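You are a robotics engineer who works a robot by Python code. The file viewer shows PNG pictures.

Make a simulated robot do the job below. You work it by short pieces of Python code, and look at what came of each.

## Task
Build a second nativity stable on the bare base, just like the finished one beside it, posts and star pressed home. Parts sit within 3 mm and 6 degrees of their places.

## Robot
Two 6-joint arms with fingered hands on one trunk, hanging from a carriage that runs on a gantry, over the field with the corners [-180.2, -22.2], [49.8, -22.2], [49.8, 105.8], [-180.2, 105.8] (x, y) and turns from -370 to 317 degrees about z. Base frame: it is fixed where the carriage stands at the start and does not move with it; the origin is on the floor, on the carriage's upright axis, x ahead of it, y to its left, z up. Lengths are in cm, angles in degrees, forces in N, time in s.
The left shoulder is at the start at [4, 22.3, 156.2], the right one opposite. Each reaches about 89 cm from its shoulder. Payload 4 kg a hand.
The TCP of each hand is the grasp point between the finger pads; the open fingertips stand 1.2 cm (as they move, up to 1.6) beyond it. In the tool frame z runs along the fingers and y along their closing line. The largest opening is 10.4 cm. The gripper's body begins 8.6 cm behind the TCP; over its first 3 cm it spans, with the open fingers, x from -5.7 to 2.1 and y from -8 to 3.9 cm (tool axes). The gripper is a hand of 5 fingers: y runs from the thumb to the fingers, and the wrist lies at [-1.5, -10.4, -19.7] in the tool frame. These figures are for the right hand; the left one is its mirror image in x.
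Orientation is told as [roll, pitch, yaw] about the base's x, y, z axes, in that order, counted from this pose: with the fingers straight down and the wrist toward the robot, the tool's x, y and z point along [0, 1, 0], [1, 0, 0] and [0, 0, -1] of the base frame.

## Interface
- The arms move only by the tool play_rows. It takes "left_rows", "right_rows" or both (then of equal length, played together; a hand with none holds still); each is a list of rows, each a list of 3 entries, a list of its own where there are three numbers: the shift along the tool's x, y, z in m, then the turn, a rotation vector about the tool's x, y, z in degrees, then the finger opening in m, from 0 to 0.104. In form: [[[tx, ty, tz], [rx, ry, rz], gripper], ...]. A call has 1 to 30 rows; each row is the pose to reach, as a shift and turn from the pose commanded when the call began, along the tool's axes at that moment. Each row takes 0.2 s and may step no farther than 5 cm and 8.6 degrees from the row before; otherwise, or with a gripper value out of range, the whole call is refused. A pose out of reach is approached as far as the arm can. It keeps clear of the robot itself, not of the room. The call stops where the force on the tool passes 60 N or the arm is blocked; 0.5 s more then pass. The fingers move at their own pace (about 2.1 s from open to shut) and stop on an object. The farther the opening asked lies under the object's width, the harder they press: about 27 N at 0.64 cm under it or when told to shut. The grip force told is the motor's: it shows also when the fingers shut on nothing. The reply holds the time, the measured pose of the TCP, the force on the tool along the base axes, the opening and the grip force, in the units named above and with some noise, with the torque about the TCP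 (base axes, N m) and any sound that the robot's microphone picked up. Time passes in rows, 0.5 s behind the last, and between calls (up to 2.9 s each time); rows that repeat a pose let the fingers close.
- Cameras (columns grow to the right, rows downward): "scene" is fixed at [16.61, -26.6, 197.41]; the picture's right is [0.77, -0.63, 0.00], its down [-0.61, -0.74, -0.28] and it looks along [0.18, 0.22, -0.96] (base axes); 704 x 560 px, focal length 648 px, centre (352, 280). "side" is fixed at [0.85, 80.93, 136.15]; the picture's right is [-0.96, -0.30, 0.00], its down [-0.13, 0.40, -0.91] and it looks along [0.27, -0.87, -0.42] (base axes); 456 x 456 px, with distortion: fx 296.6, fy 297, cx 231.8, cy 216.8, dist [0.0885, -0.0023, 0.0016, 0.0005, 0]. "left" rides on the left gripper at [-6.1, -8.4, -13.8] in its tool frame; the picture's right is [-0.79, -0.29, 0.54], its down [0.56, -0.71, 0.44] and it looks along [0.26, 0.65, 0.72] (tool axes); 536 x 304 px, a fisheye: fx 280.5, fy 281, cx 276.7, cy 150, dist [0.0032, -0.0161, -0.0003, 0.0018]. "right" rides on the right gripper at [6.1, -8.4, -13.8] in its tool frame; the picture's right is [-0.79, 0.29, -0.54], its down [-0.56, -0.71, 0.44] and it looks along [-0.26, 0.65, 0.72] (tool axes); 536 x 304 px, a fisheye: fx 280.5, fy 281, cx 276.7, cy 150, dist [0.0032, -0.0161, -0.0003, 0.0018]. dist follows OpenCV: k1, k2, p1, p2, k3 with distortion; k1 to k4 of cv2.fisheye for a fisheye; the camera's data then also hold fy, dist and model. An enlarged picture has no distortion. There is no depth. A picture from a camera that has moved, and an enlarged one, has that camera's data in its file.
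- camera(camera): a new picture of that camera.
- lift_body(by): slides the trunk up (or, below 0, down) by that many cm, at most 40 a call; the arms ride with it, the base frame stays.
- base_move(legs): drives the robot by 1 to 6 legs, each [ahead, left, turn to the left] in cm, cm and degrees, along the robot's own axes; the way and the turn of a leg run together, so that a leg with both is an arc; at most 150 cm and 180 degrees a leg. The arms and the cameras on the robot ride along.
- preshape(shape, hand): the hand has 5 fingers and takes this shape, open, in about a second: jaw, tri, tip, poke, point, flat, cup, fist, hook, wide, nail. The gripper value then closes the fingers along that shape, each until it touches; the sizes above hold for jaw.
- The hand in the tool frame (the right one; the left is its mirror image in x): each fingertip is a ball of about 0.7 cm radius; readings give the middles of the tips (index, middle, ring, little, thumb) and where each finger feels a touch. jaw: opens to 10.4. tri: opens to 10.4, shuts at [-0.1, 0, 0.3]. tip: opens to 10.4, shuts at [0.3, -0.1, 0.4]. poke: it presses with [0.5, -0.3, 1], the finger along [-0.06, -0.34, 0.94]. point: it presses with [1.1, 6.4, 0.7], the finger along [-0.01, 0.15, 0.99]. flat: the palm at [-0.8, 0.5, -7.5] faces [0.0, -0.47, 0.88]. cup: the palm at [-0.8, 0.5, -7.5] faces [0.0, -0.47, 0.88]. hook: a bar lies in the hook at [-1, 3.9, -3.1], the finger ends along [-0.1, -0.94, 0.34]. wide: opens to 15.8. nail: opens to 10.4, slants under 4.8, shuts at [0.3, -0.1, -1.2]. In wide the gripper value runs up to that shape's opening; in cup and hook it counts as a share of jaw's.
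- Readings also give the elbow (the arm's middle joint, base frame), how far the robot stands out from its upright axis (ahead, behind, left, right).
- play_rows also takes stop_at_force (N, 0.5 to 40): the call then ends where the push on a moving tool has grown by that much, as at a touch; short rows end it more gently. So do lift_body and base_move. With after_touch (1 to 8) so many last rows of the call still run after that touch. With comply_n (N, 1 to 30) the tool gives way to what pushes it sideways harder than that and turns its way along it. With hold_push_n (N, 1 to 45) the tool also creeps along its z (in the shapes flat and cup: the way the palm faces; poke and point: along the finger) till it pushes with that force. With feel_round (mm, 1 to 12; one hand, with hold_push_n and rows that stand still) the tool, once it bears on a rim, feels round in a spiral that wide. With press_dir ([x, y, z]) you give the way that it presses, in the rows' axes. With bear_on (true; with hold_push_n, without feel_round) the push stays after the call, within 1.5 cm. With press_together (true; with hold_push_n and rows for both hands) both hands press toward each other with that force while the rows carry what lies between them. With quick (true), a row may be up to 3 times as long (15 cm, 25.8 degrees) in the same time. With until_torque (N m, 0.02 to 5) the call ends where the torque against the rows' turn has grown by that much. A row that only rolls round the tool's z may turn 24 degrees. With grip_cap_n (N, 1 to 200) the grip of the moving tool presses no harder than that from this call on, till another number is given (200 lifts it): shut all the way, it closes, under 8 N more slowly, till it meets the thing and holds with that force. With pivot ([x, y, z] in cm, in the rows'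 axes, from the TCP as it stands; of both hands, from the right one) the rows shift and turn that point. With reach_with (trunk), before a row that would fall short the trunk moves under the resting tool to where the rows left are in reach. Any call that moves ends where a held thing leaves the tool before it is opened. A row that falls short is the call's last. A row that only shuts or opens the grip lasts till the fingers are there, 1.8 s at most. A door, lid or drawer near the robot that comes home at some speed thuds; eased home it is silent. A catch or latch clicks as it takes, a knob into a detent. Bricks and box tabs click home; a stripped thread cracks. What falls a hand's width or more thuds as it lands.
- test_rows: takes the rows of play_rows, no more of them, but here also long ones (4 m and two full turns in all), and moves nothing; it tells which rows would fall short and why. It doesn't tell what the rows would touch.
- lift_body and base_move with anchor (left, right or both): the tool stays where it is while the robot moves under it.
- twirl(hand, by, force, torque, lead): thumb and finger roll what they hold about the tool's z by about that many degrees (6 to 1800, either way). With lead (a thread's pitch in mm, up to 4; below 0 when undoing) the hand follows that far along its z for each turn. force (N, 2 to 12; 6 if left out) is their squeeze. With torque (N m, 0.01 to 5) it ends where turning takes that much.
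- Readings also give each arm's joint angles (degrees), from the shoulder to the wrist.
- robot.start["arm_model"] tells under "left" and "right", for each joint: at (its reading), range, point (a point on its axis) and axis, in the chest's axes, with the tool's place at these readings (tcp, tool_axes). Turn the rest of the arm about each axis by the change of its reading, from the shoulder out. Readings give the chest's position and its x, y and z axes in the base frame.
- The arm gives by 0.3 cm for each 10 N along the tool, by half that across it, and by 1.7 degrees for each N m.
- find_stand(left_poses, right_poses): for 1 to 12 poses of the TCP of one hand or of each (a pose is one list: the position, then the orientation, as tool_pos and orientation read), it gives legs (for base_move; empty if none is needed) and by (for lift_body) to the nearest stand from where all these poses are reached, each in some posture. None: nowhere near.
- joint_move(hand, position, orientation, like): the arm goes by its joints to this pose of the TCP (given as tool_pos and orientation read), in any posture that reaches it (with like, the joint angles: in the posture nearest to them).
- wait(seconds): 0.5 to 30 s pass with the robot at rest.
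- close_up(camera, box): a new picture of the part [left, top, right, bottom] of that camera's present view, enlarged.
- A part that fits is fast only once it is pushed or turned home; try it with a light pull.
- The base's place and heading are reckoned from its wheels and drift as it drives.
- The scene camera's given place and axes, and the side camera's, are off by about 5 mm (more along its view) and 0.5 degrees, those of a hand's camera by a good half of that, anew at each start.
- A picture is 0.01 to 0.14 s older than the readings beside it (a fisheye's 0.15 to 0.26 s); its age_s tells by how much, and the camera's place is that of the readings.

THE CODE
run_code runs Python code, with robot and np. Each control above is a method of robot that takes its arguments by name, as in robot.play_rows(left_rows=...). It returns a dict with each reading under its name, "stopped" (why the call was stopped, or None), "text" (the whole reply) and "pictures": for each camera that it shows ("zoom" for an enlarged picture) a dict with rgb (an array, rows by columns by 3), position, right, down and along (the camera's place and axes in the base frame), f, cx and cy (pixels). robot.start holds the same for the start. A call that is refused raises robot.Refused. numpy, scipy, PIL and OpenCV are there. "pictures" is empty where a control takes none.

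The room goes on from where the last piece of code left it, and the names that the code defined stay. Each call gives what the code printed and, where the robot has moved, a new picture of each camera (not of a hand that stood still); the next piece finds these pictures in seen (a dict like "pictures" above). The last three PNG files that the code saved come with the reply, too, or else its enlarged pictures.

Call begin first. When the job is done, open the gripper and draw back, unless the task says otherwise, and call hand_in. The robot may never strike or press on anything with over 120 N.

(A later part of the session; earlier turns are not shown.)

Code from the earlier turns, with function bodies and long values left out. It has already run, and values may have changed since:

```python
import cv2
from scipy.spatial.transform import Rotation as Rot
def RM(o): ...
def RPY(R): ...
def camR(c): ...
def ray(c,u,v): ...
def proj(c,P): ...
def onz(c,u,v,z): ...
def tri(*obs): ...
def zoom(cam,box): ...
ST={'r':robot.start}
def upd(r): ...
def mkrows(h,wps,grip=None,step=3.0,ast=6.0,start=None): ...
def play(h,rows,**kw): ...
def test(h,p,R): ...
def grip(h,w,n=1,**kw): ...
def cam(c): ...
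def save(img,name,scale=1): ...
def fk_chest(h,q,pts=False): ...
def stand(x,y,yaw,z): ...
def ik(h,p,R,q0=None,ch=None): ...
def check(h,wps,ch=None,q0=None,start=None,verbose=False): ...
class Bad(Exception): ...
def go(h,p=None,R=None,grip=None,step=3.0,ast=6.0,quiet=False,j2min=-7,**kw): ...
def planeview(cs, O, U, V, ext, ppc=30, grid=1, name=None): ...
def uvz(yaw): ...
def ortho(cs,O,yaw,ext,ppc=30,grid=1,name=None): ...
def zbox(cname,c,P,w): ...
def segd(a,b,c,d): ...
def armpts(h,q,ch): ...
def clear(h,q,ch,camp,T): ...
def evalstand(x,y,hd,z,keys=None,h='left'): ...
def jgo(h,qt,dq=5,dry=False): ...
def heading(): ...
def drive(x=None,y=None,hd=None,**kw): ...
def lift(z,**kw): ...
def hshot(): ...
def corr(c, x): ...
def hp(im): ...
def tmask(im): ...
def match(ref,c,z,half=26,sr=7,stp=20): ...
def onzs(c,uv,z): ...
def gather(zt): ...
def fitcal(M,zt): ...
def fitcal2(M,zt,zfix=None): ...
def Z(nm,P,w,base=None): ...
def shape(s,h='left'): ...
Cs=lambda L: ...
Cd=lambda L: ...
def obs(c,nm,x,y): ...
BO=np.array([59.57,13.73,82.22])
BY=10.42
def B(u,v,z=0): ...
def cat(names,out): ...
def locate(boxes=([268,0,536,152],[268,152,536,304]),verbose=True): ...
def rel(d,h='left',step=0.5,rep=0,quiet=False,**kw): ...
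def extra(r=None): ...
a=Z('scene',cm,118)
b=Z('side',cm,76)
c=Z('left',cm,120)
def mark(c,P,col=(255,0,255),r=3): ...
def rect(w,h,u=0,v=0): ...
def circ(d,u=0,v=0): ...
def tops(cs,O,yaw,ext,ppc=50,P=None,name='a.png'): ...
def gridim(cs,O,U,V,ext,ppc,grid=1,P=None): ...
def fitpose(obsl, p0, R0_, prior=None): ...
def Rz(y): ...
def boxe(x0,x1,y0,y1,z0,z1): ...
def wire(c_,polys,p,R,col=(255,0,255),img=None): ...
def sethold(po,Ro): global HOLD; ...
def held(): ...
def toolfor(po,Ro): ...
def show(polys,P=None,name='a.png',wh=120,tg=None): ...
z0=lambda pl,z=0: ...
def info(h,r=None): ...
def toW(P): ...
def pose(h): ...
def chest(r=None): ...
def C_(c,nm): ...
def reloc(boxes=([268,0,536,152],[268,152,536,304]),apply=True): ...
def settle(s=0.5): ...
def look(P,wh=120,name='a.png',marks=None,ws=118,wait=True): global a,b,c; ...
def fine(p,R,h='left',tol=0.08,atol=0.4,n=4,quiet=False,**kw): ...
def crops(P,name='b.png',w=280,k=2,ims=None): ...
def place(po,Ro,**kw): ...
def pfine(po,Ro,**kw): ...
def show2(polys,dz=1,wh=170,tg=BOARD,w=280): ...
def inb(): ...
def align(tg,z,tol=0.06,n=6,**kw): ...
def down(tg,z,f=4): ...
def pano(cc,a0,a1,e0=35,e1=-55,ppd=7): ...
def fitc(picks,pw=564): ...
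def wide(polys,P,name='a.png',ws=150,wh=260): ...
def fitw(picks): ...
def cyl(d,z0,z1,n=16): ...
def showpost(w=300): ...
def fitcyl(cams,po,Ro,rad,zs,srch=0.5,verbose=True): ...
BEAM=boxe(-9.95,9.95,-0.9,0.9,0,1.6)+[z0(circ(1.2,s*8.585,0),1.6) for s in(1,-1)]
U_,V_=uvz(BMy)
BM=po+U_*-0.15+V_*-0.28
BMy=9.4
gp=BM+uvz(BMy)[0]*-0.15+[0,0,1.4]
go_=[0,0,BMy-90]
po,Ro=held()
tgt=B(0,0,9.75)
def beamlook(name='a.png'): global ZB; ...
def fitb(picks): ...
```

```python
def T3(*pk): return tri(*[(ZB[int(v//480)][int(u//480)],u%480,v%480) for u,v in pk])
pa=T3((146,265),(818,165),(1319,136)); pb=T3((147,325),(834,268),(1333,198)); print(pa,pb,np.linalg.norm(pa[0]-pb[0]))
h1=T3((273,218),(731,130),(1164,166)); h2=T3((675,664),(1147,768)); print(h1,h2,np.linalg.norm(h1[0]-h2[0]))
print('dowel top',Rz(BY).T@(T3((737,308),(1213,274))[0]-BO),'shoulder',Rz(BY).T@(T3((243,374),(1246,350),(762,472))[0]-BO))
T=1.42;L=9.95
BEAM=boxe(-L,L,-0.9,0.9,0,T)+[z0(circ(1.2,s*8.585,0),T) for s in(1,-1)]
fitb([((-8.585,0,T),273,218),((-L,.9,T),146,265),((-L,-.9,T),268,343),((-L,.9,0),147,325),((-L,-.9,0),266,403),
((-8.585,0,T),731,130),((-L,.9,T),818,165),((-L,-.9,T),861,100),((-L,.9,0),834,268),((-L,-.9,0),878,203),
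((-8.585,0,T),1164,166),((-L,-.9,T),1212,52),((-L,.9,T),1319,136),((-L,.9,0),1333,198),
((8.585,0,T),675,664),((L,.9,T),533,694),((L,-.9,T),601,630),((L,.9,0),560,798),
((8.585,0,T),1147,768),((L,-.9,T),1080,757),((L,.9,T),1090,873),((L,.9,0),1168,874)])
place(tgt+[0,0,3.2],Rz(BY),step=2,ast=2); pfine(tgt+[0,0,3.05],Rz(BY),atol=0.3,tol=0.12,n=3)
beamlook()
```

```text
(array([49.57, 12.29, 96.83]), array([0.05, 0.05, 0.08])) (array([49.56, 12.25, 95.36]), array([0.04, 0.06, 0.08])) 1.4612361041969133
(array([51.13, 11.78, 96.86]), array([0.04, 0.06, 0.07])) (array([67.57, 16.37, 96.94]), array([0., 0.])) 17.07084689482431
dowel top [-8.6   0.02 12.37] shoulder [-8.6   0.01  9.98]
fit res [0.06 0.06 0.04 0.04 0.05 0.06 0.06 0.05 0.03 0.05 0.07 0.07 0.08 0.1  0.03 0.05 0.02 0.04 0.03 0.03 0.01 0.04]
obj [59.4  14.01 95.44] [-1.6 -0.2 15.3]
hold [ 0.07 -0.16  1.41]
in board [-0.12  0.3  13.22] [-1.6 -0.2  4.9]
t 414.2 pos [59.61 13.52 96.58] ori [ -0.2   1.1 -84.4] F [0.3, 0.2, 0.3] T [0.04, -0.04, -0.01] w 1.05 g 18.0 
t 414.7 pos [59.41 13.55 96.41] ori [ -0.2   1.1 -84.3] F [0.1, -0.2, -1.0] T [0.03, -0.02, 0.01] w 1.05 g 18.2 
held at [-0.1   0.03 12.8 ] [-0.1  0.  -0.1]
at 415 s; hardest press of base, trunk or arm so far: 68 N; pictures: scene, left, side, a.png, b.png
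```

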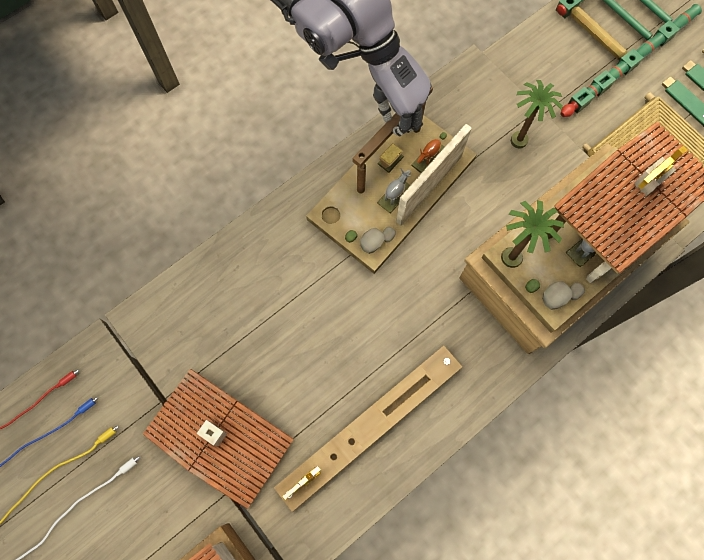

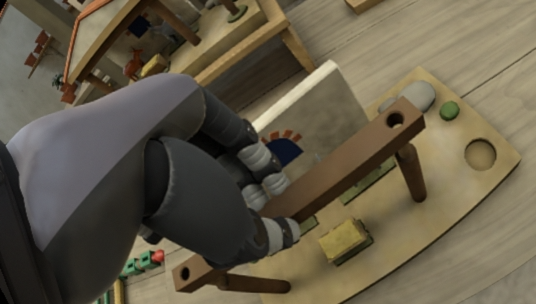

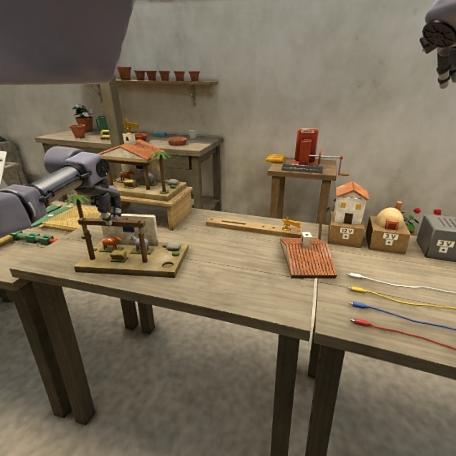

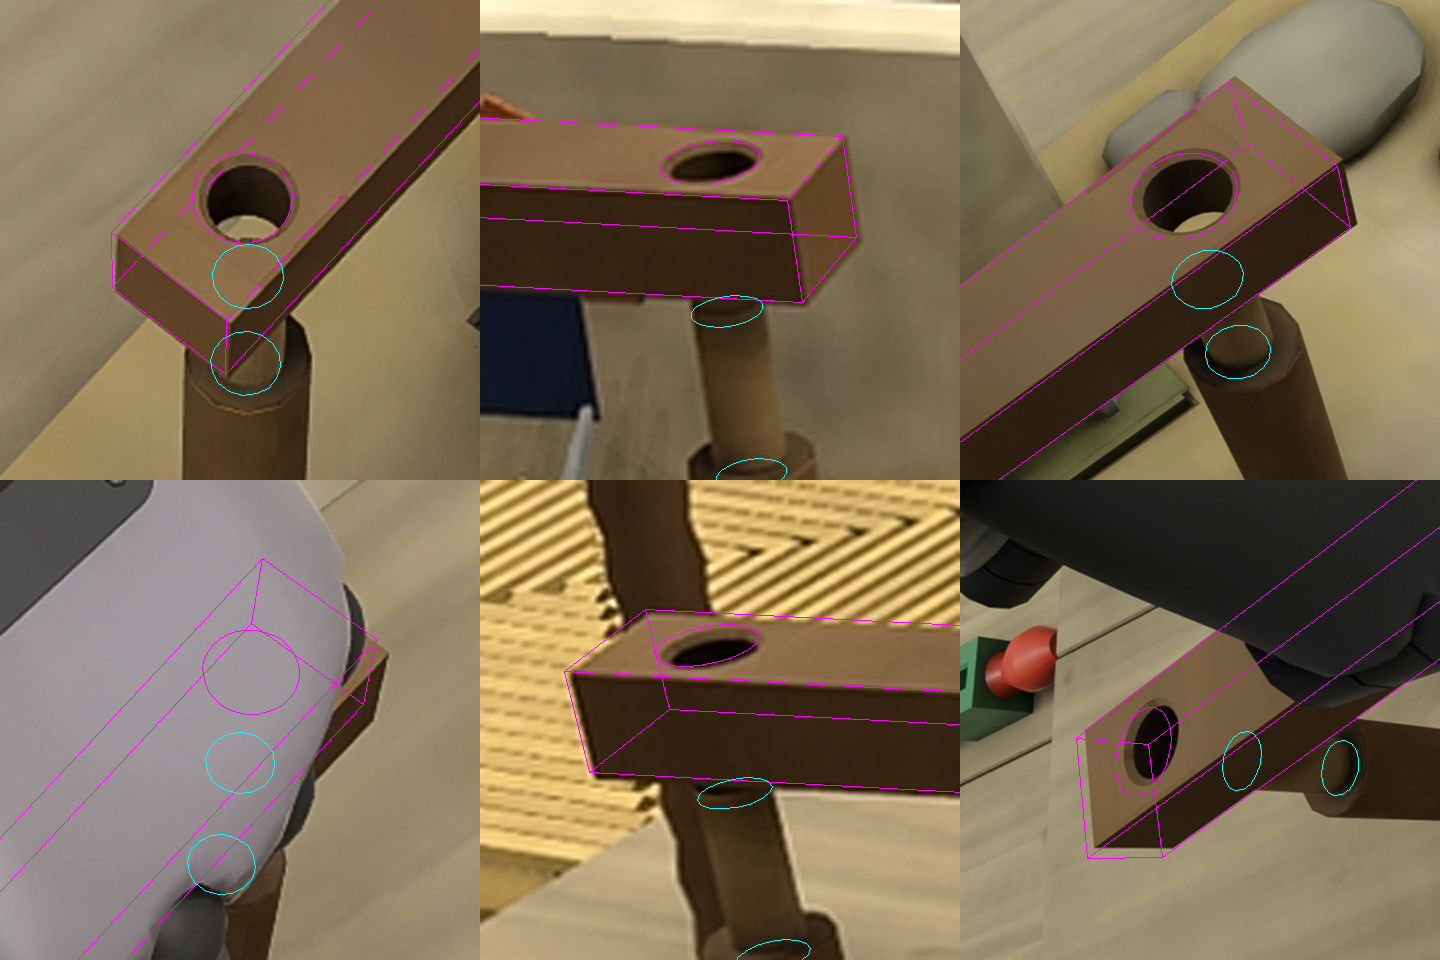

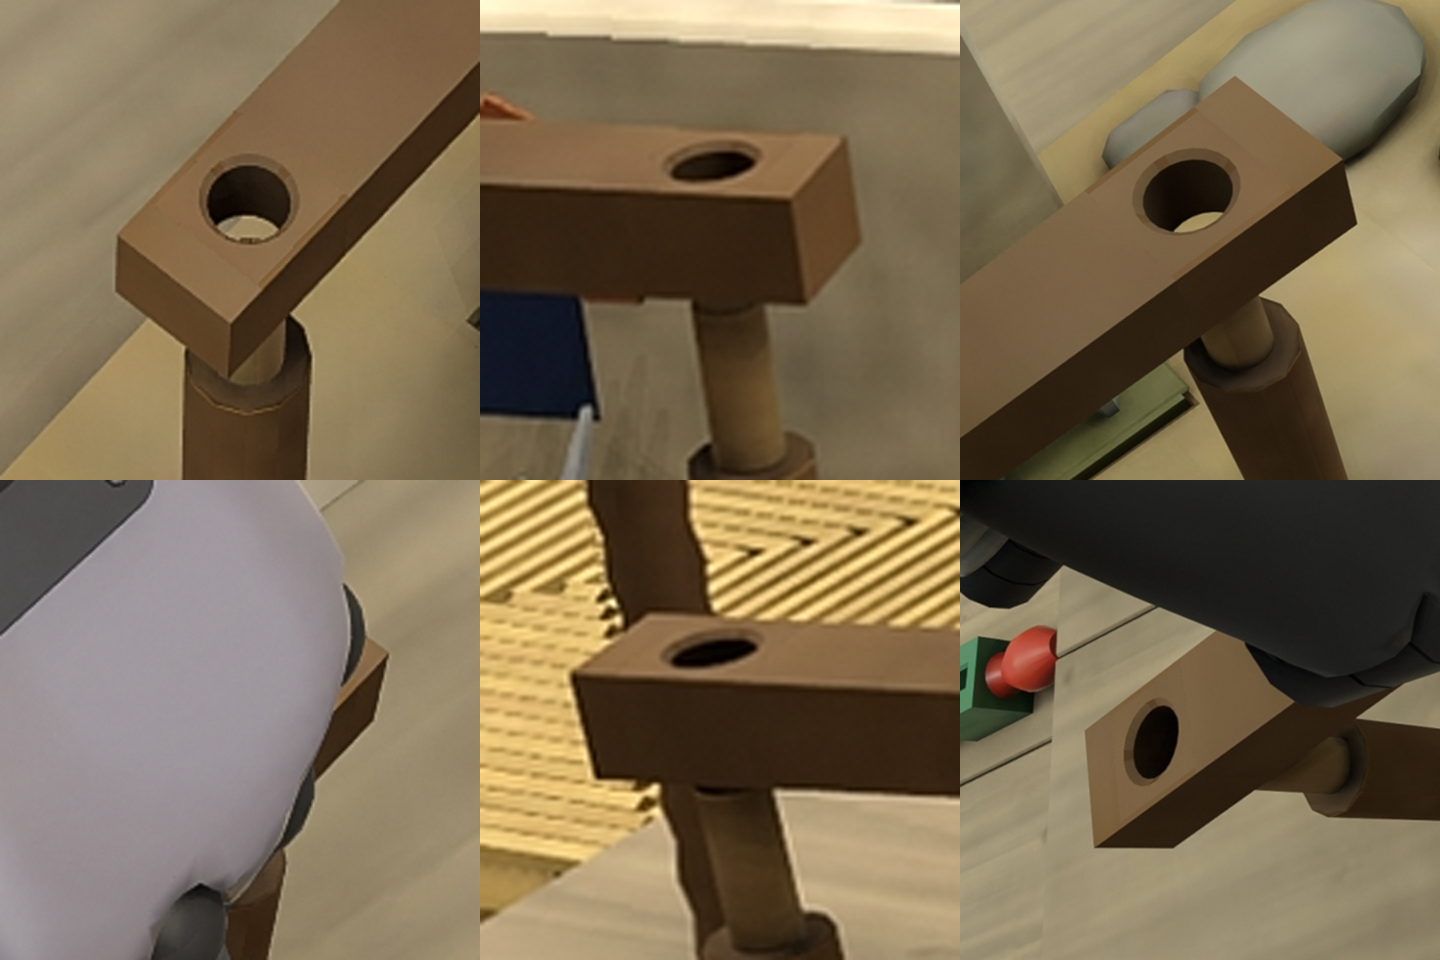

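```python
fitb([((-8.585,0,T),250,198),((-L,.9,T),118,237),((-L,-.9,T),231,323),((-L,.9,0),116,292),((-L,-.9,0),229,377),
((-8.585,0,T),712,161),((-L,.9,T),792,200),((-L,-.9,T),846,138),((-L,.9,0),807,304),((-L,-.9,0),862,240),
((-8.585,0,T),1186,192),((-L,-.9,T),1235,76),((-L,.9,T),1343,161),((-L,.9,0),1357,224),
((8.585,0,T),712,650),((L,.9,T),572,675),((L,-.9,T),646,614),((L,.9,0),597,777),
((L,-.9,T),388,656),((L,-.9,0),375,719),
((8.585,0,T),1152,742),((L,-.9,T),1086,730),((L,.9,T),1095,847),((L,.9,0),1173,847)])
tgt=B(0,0,9.98); POST=cyl(1.55,0,9.98)+cyl(0.88,9.98,12.37)
pfine(tgt+[0,0,2.8],Rz(BY),atol=0.25,tol=0.5,n=2)
align(tgt,12.7,n=8,tol=0.06)
print(Rot.from_matrix(Rz(BY).T@held()[1]).as_euler('xyz',degrees=True).round(1))
r=down(tgt,12.0,f=4); settle(); extra()
beamlook()
```

```text
fit res [0.08 0.05 0.04 0.02 0.03 0.03 0.03 0.02 0.03 0.05 0.06 0.09 0.08 0.09 0.05 0.03 0.11 0.03 0.07 0.07 0.03 0.03 0.01 0.05]
obj [59.46 13.64 94.93] [-0.3  0.4 10. ]
hold [ 0.06 -0.06  1.49]
in board [-0.12 -0.07 12.71] [-0.3  0.4 -0.4]
t 416.4 pos [59.48 13.54 96.6 ] ori [  0.3   1.6 -84.2] F [0.1, -0.2, -0.2] T [-0.02, 0.0, -0.02] w 1.06 g 18.2 
aligned 1 [ 0.04  0.01 12.64]
[ 0.2 -0.2 -0.3]
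t 417.9 pos [59.55 13.47 96.08] ori [  0.3   1.6 -84.2] F [0.3, 0.0, 0.3] T [0.0, 0.03, 0.0] w 1.0 g 17.6 STOP: stopped in row 1 (left hand): the force on the tool changed by as much as was asked; the c
  at [ 0.01 -0.16 12.38]
   | left_mean force: [-0.04, 0.45, -0.07] | left_fingertips: [[-0.69, 1.21, 0.41], [0.91, 1.09, 0.33], [2.72, -0.45, -6.63], [4.38, -0.74, -7.02], [0.0, -1.5, 0.23]] | left_touch: [[-0.67, 0.87, 0.36], [1.06, 0.74, 0.33], -, -, [0.06, -1.14, 0.33]]
held at [ 0.02 -0.16 12.4 ] [ 0.2 -0.2 -0.3]
at 419 s; hardest press of base, trunk or arm so far: 68 N; pictures: scene, side, a.png, b.png
```

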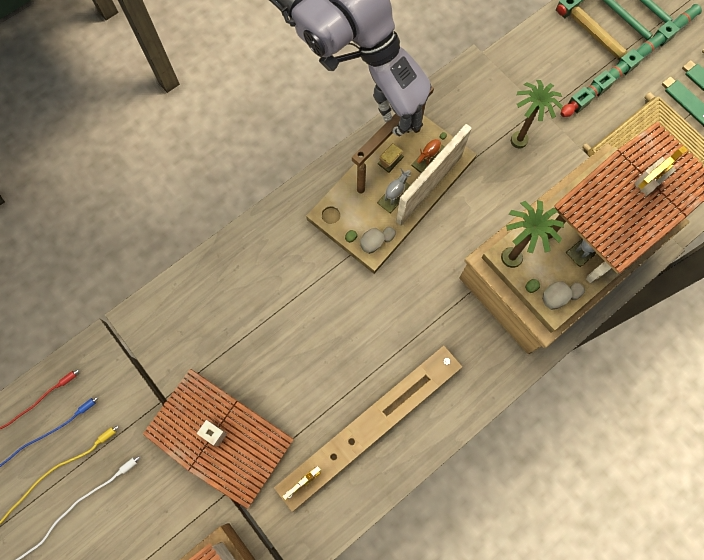

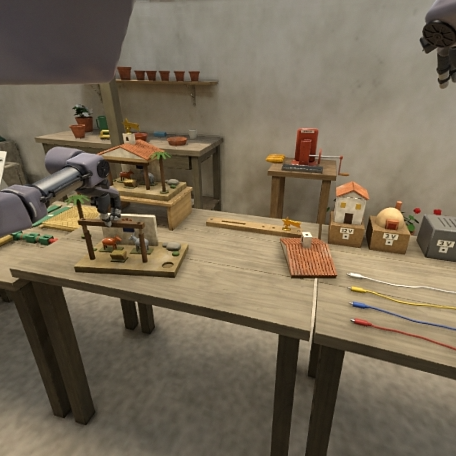

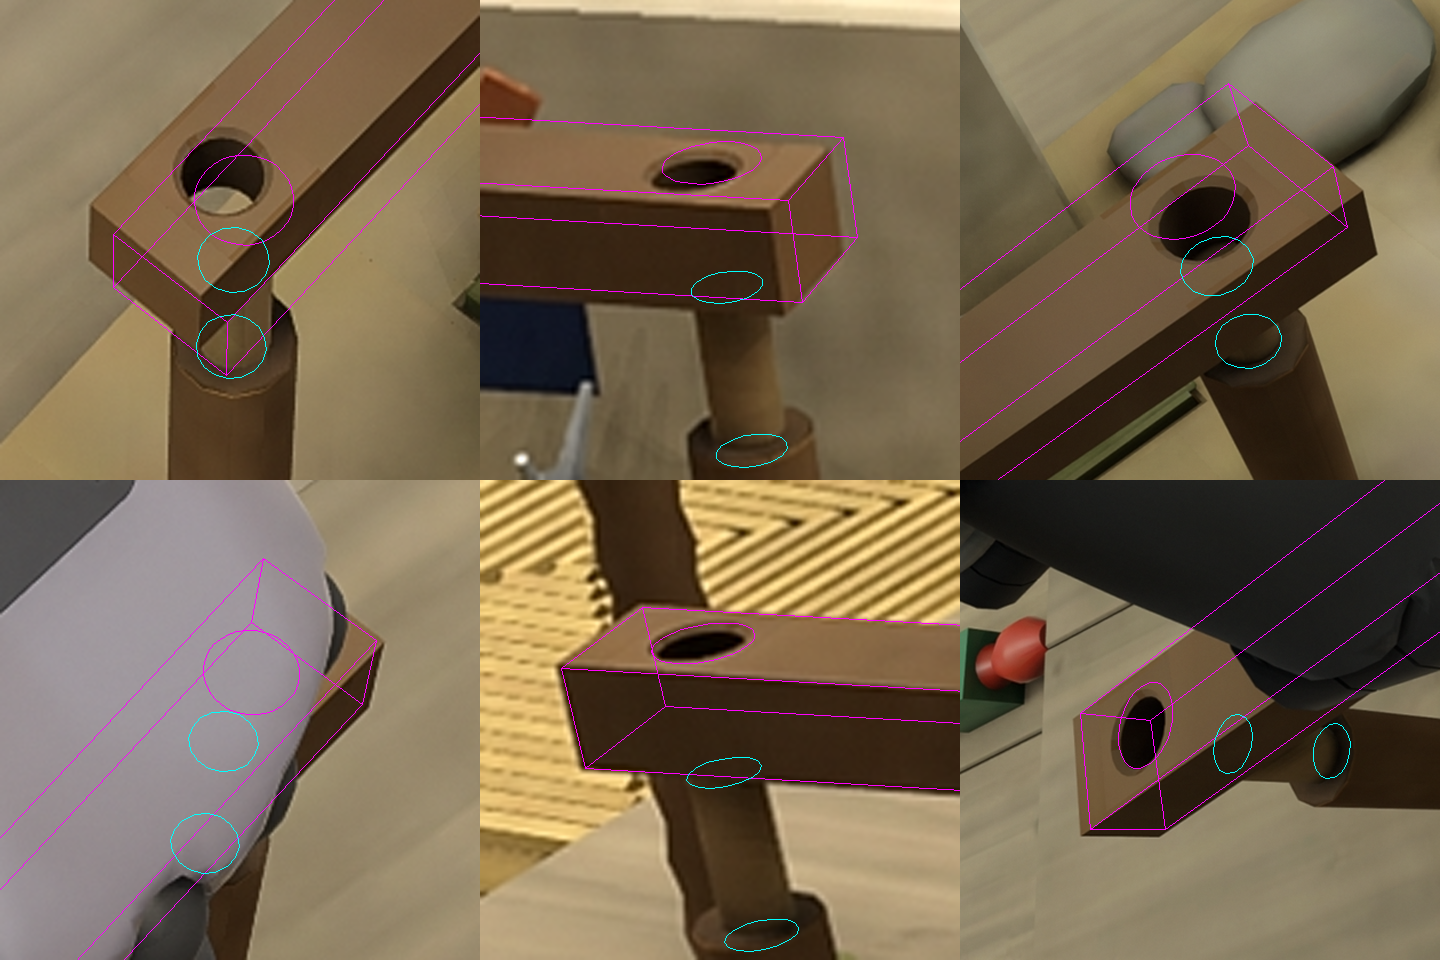

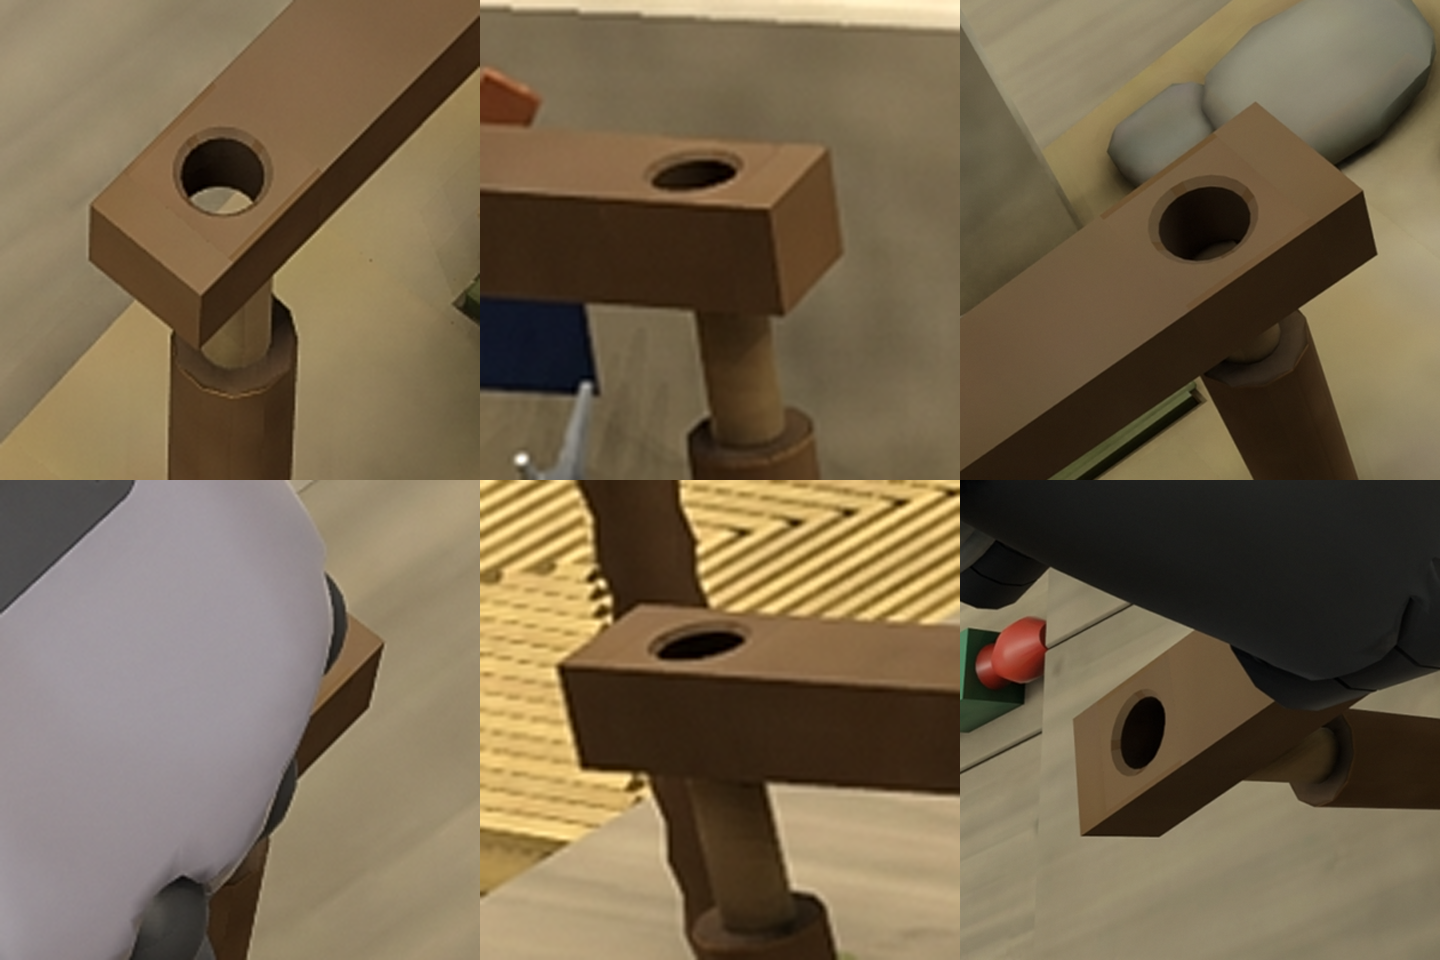

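```python
fitb([((-8.585,0,T),222,171),((-L,.9,T),91,206),((-L,-.9,T),202,295),((-L,.9,0),89,258),((-L,-.9,0),199,348),
((-8.585,0,T),695,171),((-L,.9,T),769,209),((-L,-.9,T),828,148),((-L,.9,0),782,316),((-L,-.9,0),844,252),
((-8.585,0,T),1203,219),((-L,-.9,T),1256,101),((-L,.9,T),1363,192),((-L,.9,0),1377,254),
((8.585,0,T),700,641),((L,.9,T),558,666),((L,-.9,T),636,605),((L,.9,0),582,766),
((L,-.9,T),384,645),((L,-.9,0),370,706),
((8.585,0,T),1139,730),((L,-.9,T),1073,718),((L,.9,T),1082,835),((L,.9,0),1160,836)])
po,Ro=held()
for s in(-1,1): print(Rz(BY).T@(po+Ro@np.array([s*8.585,0,0])-BO))
pt,Rt=toolfor(tgt+[0,0,2.62],Rz(BY)); play('left',mkrows('left',[(pt,Rt)]))
align(tgt,12.58,n=5,tol=0.06)
beamlook()
```

```text
fit res [0.04 0.04 0.03 0.01 0.01 0.04 0.05 0.03 0.02 0.05 0.03 0.06 0.05 0.07 0.02 0.02 0.06 0.02 0.11 0.09 0.05 0.08 0.07 0.06]
obj [59.62 13.82 94.66] [ 0.5 -0.1  8.7]
hold [ 0.09 -0.3   1.44]
in board [ 0.07  0.08 12.44] [ 0.5 -0.1 -1.7]
[-8.51  0.33 12.43]
[ 8.65 -0.17 12.46]
aligned 4 [ 0.17 -0.21 12.51]
held at [ 0.16 -0.24 12.53] [ 0.1  0.3 -0.3]
at 423 s; hardest press of base, trunk or arm so far: 68 N; pictures: scene, left, side, a.png, b.png
```

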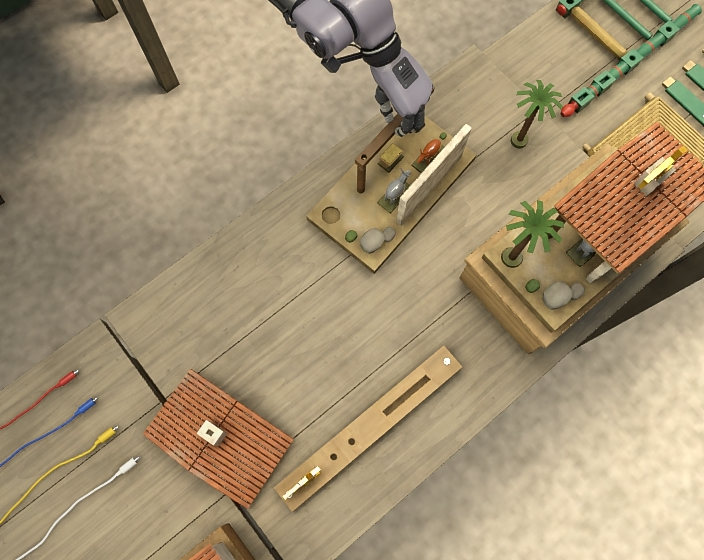

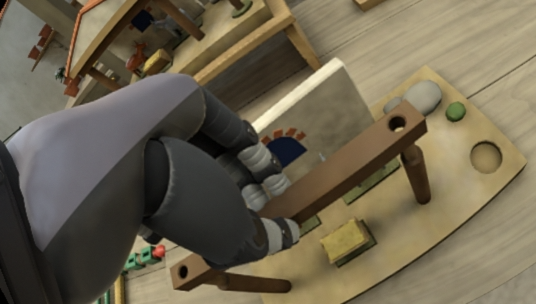

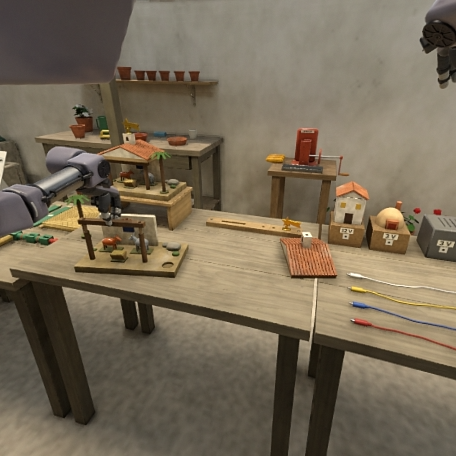

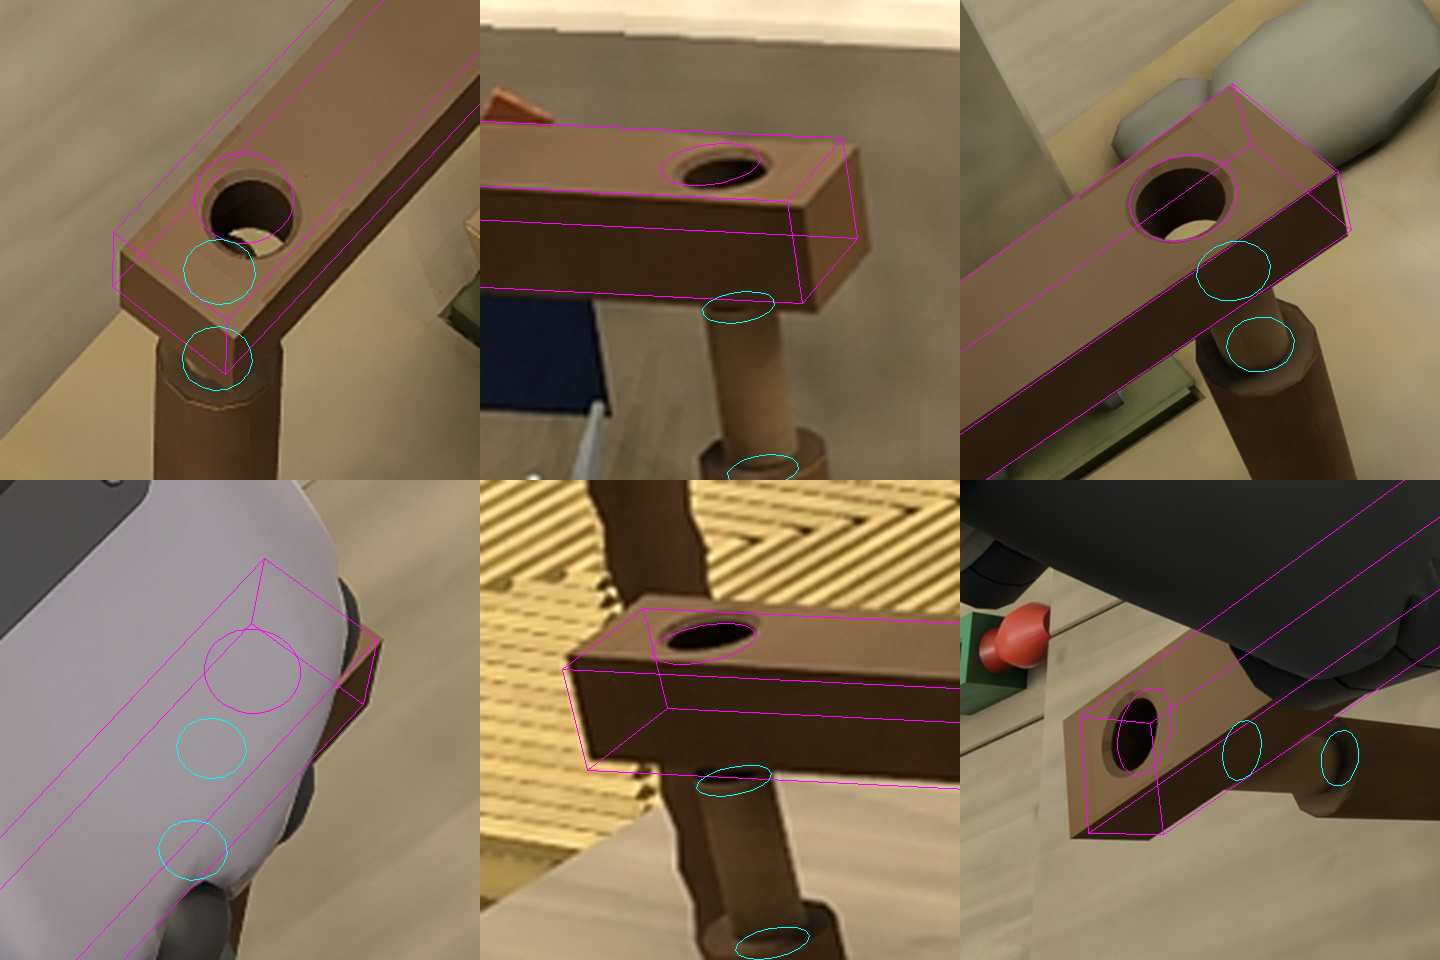

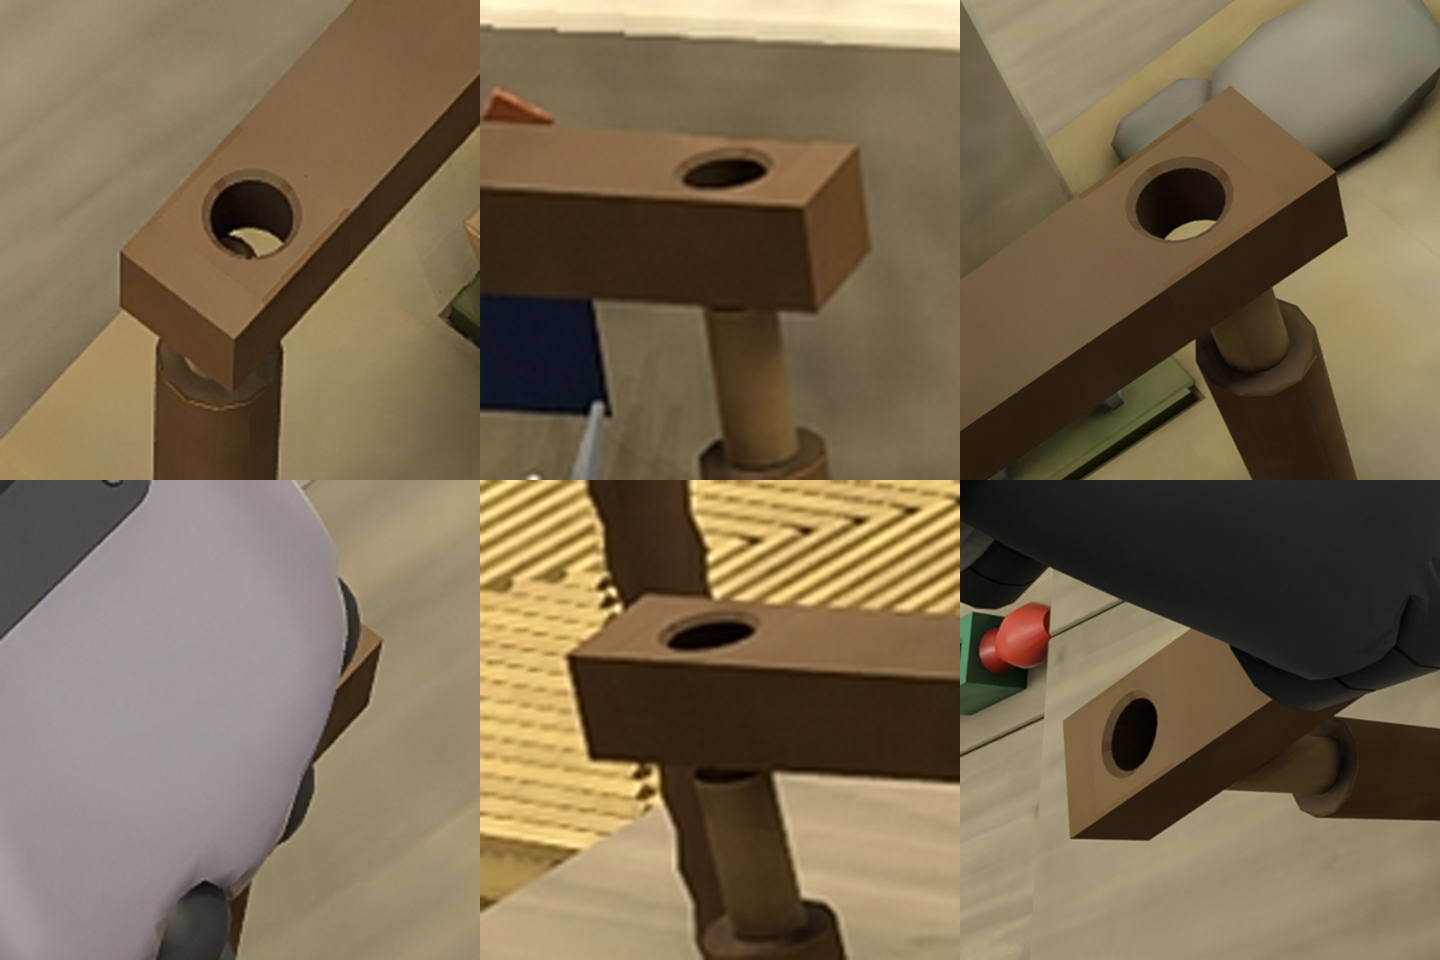

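```python
import inspect
T=1.42;L=9.95
fitb([((-8.585,0,T),252,214),((-L,.9,T),121,252),((-L,-.9,T),235,338),((-L,.9,0),120,305),((-L,-.9,0),233,392),((-8.585,0,T),725,169),((-L,.9,T),804,208),((-L,-.9,T),859,145),((-L,.9,0),817,311),((-L,-.9,0),871,247),((-8.585,0,T),1180,199),((-L,-.9,T),1231,87),((-L,.9,T),1336,174),((-L,.9,0),1348,236),((8.585,0,T),709,631),((L,.9,T),568,657),((L,-.9,T),644,595),((L,.9,0),592,758),((L,-.9,T),382,640),((L,-.9,0),369,702),((8.585,0,T),1130,733),((L,-.9,T),1063,721),((L,.9,T),1071,838),((L,.9,0),1149,840)])
beamlook()
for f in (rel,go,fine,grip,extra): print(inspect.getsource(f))
```

```text
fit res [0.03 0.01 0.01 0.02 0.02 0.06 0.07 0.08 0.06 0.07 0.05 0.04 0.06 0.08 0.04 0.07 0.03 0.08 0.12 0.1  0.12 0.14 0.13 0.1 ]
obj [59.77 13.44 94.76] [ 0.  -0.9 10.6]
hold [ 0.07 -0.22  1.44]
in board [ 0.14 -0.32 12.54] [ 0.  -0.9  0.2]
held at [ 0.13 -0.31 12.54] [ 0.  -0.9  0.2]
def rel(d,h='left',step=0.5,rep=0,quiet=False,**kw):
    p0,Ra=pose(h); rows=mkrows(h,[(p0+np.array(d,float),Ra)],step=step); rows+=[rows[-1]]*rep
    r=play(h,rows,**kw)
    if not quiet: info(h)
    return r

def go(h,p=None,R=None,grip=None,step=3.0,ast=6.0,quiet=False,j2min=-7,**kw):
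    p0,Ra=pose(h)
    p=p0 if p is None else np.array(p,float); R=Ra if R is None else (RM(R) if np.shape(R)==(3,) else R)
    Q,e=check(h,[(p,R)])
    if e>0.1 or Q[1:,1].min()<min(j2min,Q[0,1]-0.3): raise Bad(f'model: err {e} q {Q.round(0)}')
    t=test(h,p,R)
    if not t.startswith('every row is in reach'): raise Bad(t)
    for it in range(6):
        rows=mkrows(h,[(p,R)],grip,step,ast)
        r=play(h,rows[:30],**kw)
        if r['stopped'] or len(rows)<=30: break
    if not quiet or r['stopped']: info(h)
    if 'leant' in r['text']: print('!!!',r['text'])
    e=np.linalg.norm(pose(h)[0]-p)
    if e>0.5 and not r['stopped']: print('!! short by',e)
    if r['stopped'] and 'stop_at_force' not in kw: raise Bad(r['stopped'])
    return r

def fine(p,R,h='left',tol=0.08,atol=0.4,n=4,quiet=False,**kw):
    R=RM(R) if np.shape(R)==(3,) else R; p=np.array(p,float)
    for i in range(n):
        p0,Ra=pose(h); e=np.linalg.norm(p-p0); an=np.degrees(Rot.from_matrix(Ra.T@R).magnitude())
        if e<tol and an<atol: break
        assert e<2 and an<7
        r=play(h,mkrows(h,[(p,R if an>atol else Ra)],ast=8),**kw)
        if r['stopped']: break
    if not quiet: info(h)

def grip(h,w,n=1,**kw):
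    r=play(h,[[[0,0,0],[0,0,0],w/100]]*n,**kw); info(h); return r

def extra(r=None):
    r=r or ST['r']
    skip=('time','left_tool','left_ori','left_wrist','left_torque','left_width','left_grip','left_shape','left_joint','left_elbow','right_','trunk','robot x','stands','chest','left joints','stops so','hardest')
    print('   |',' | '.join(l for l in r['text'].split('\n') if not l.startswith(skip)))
at 424 s; hardest press of base, trunk or arm so far: 68 N; pictures: scene, side, a.png, b.png
```

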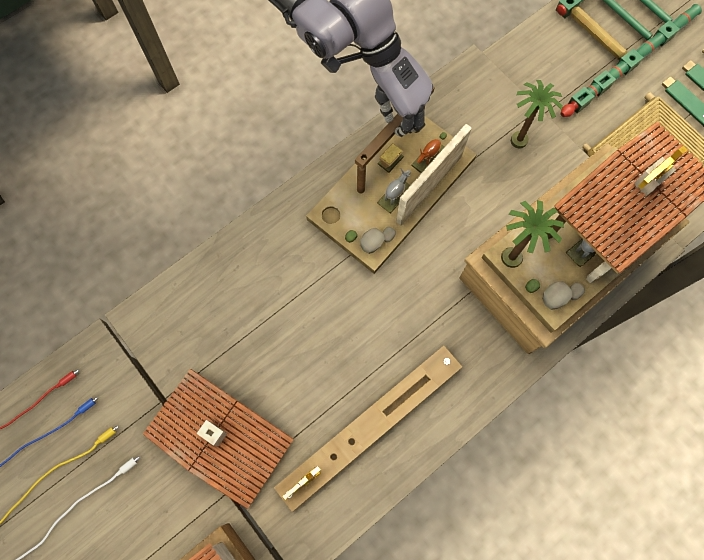

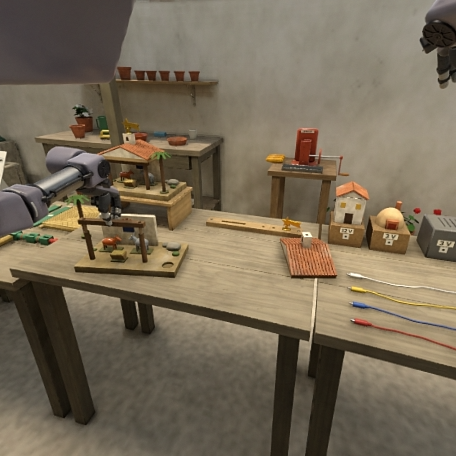

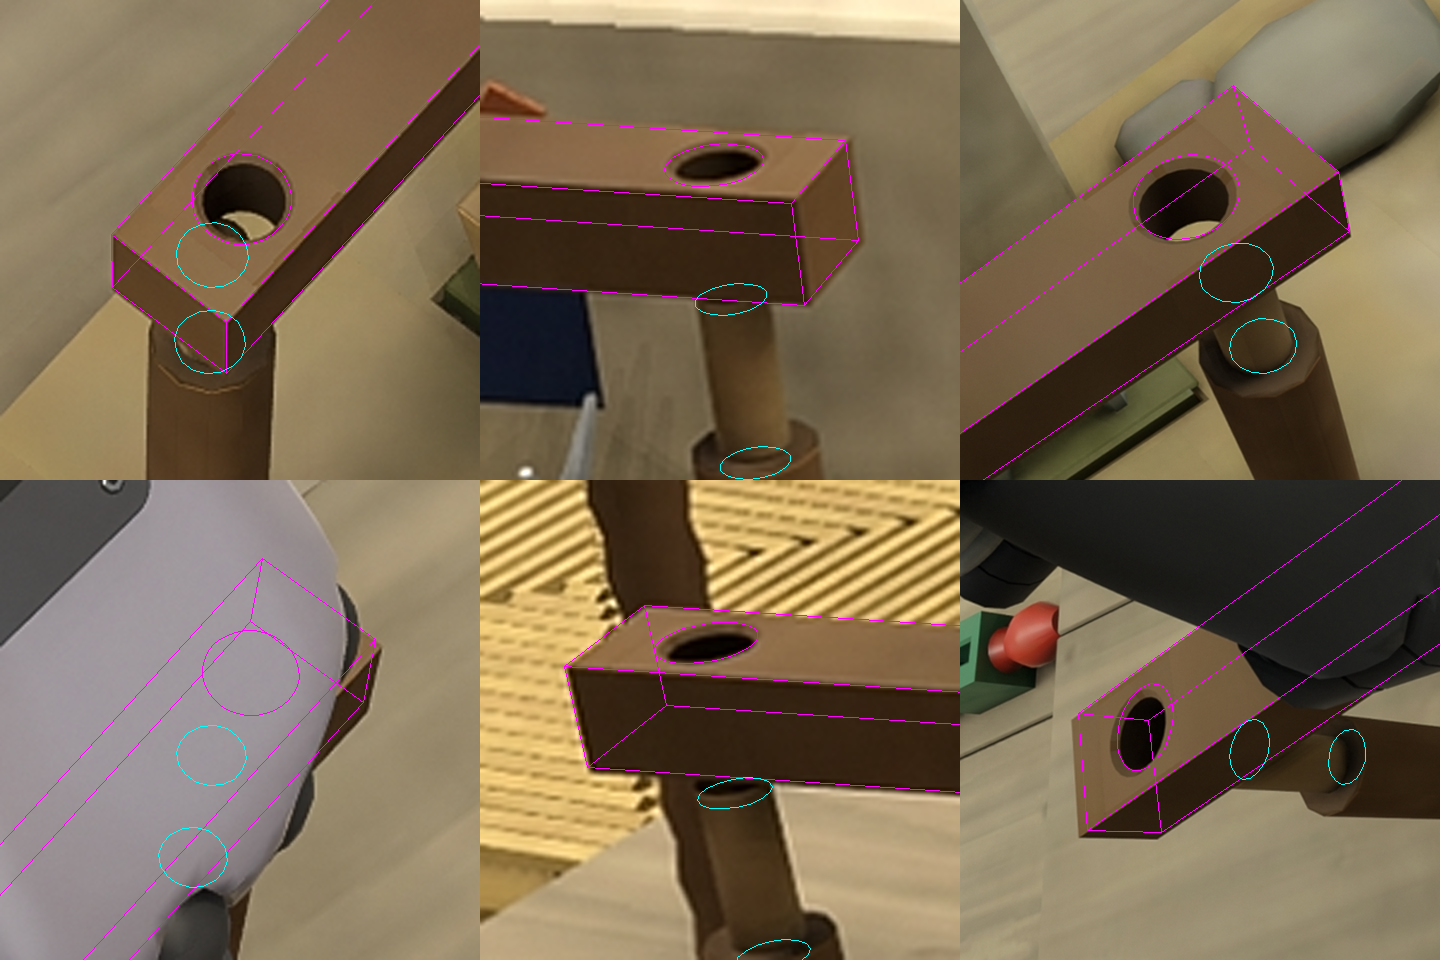

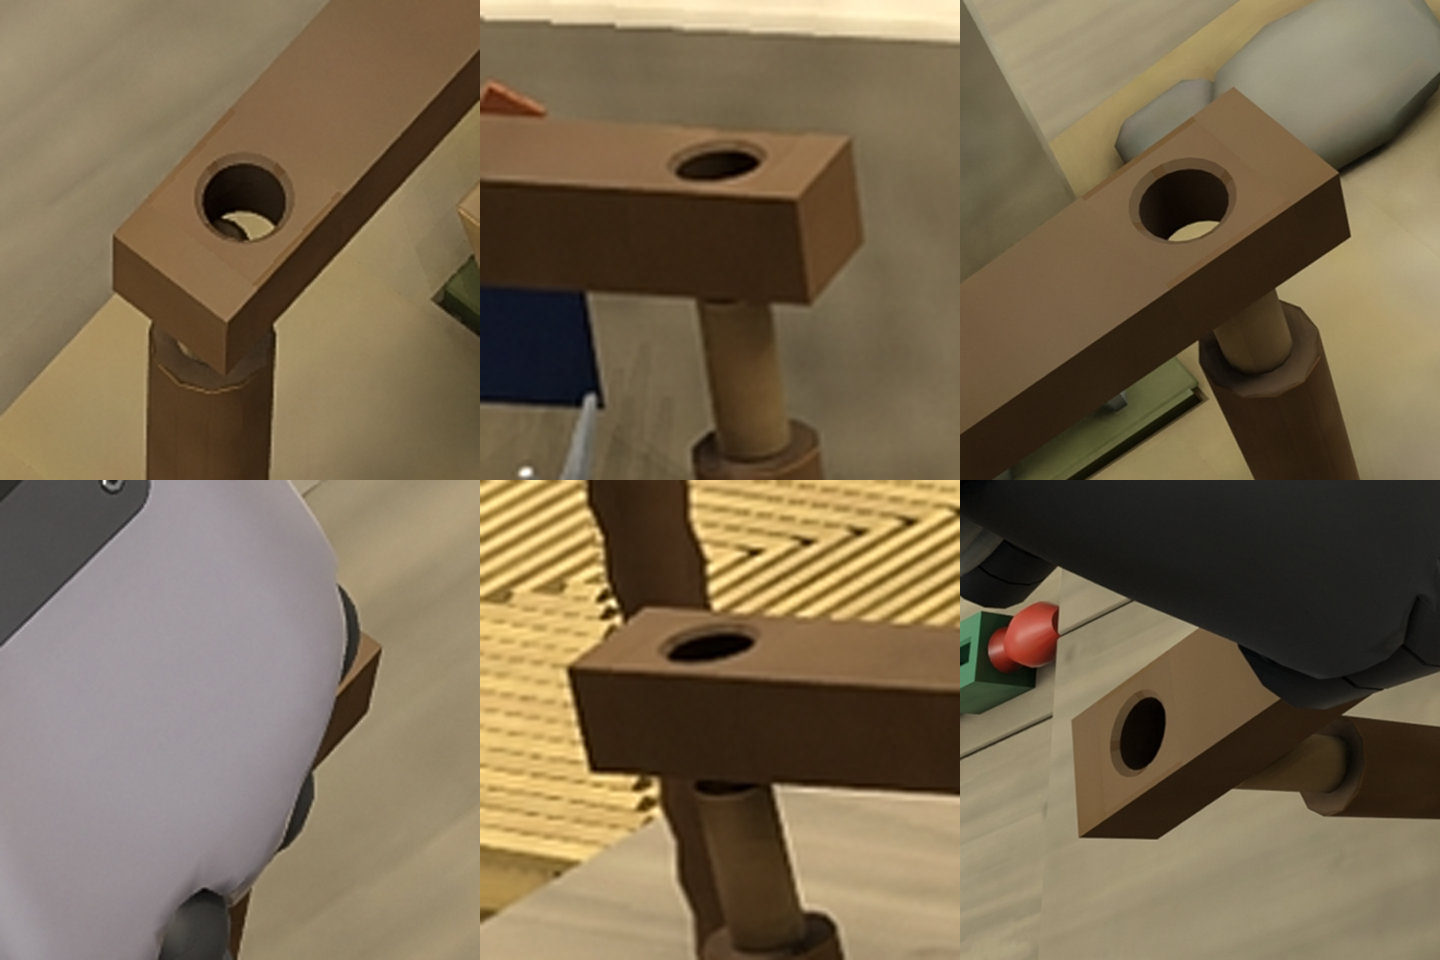

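```python
align(tgt,12.65,tol=0.05,n=8)
beamlook()
```

```text
aligned 7 [ 0.    0.02 12.6 ]
held at [ 0.01  0.02 12.6 ] [ 0.  -0.9  0.3]
at 428 s; hardest press of base, trunk or arm so far: 68 N; pictures: scene, side, a.png, b.png
```

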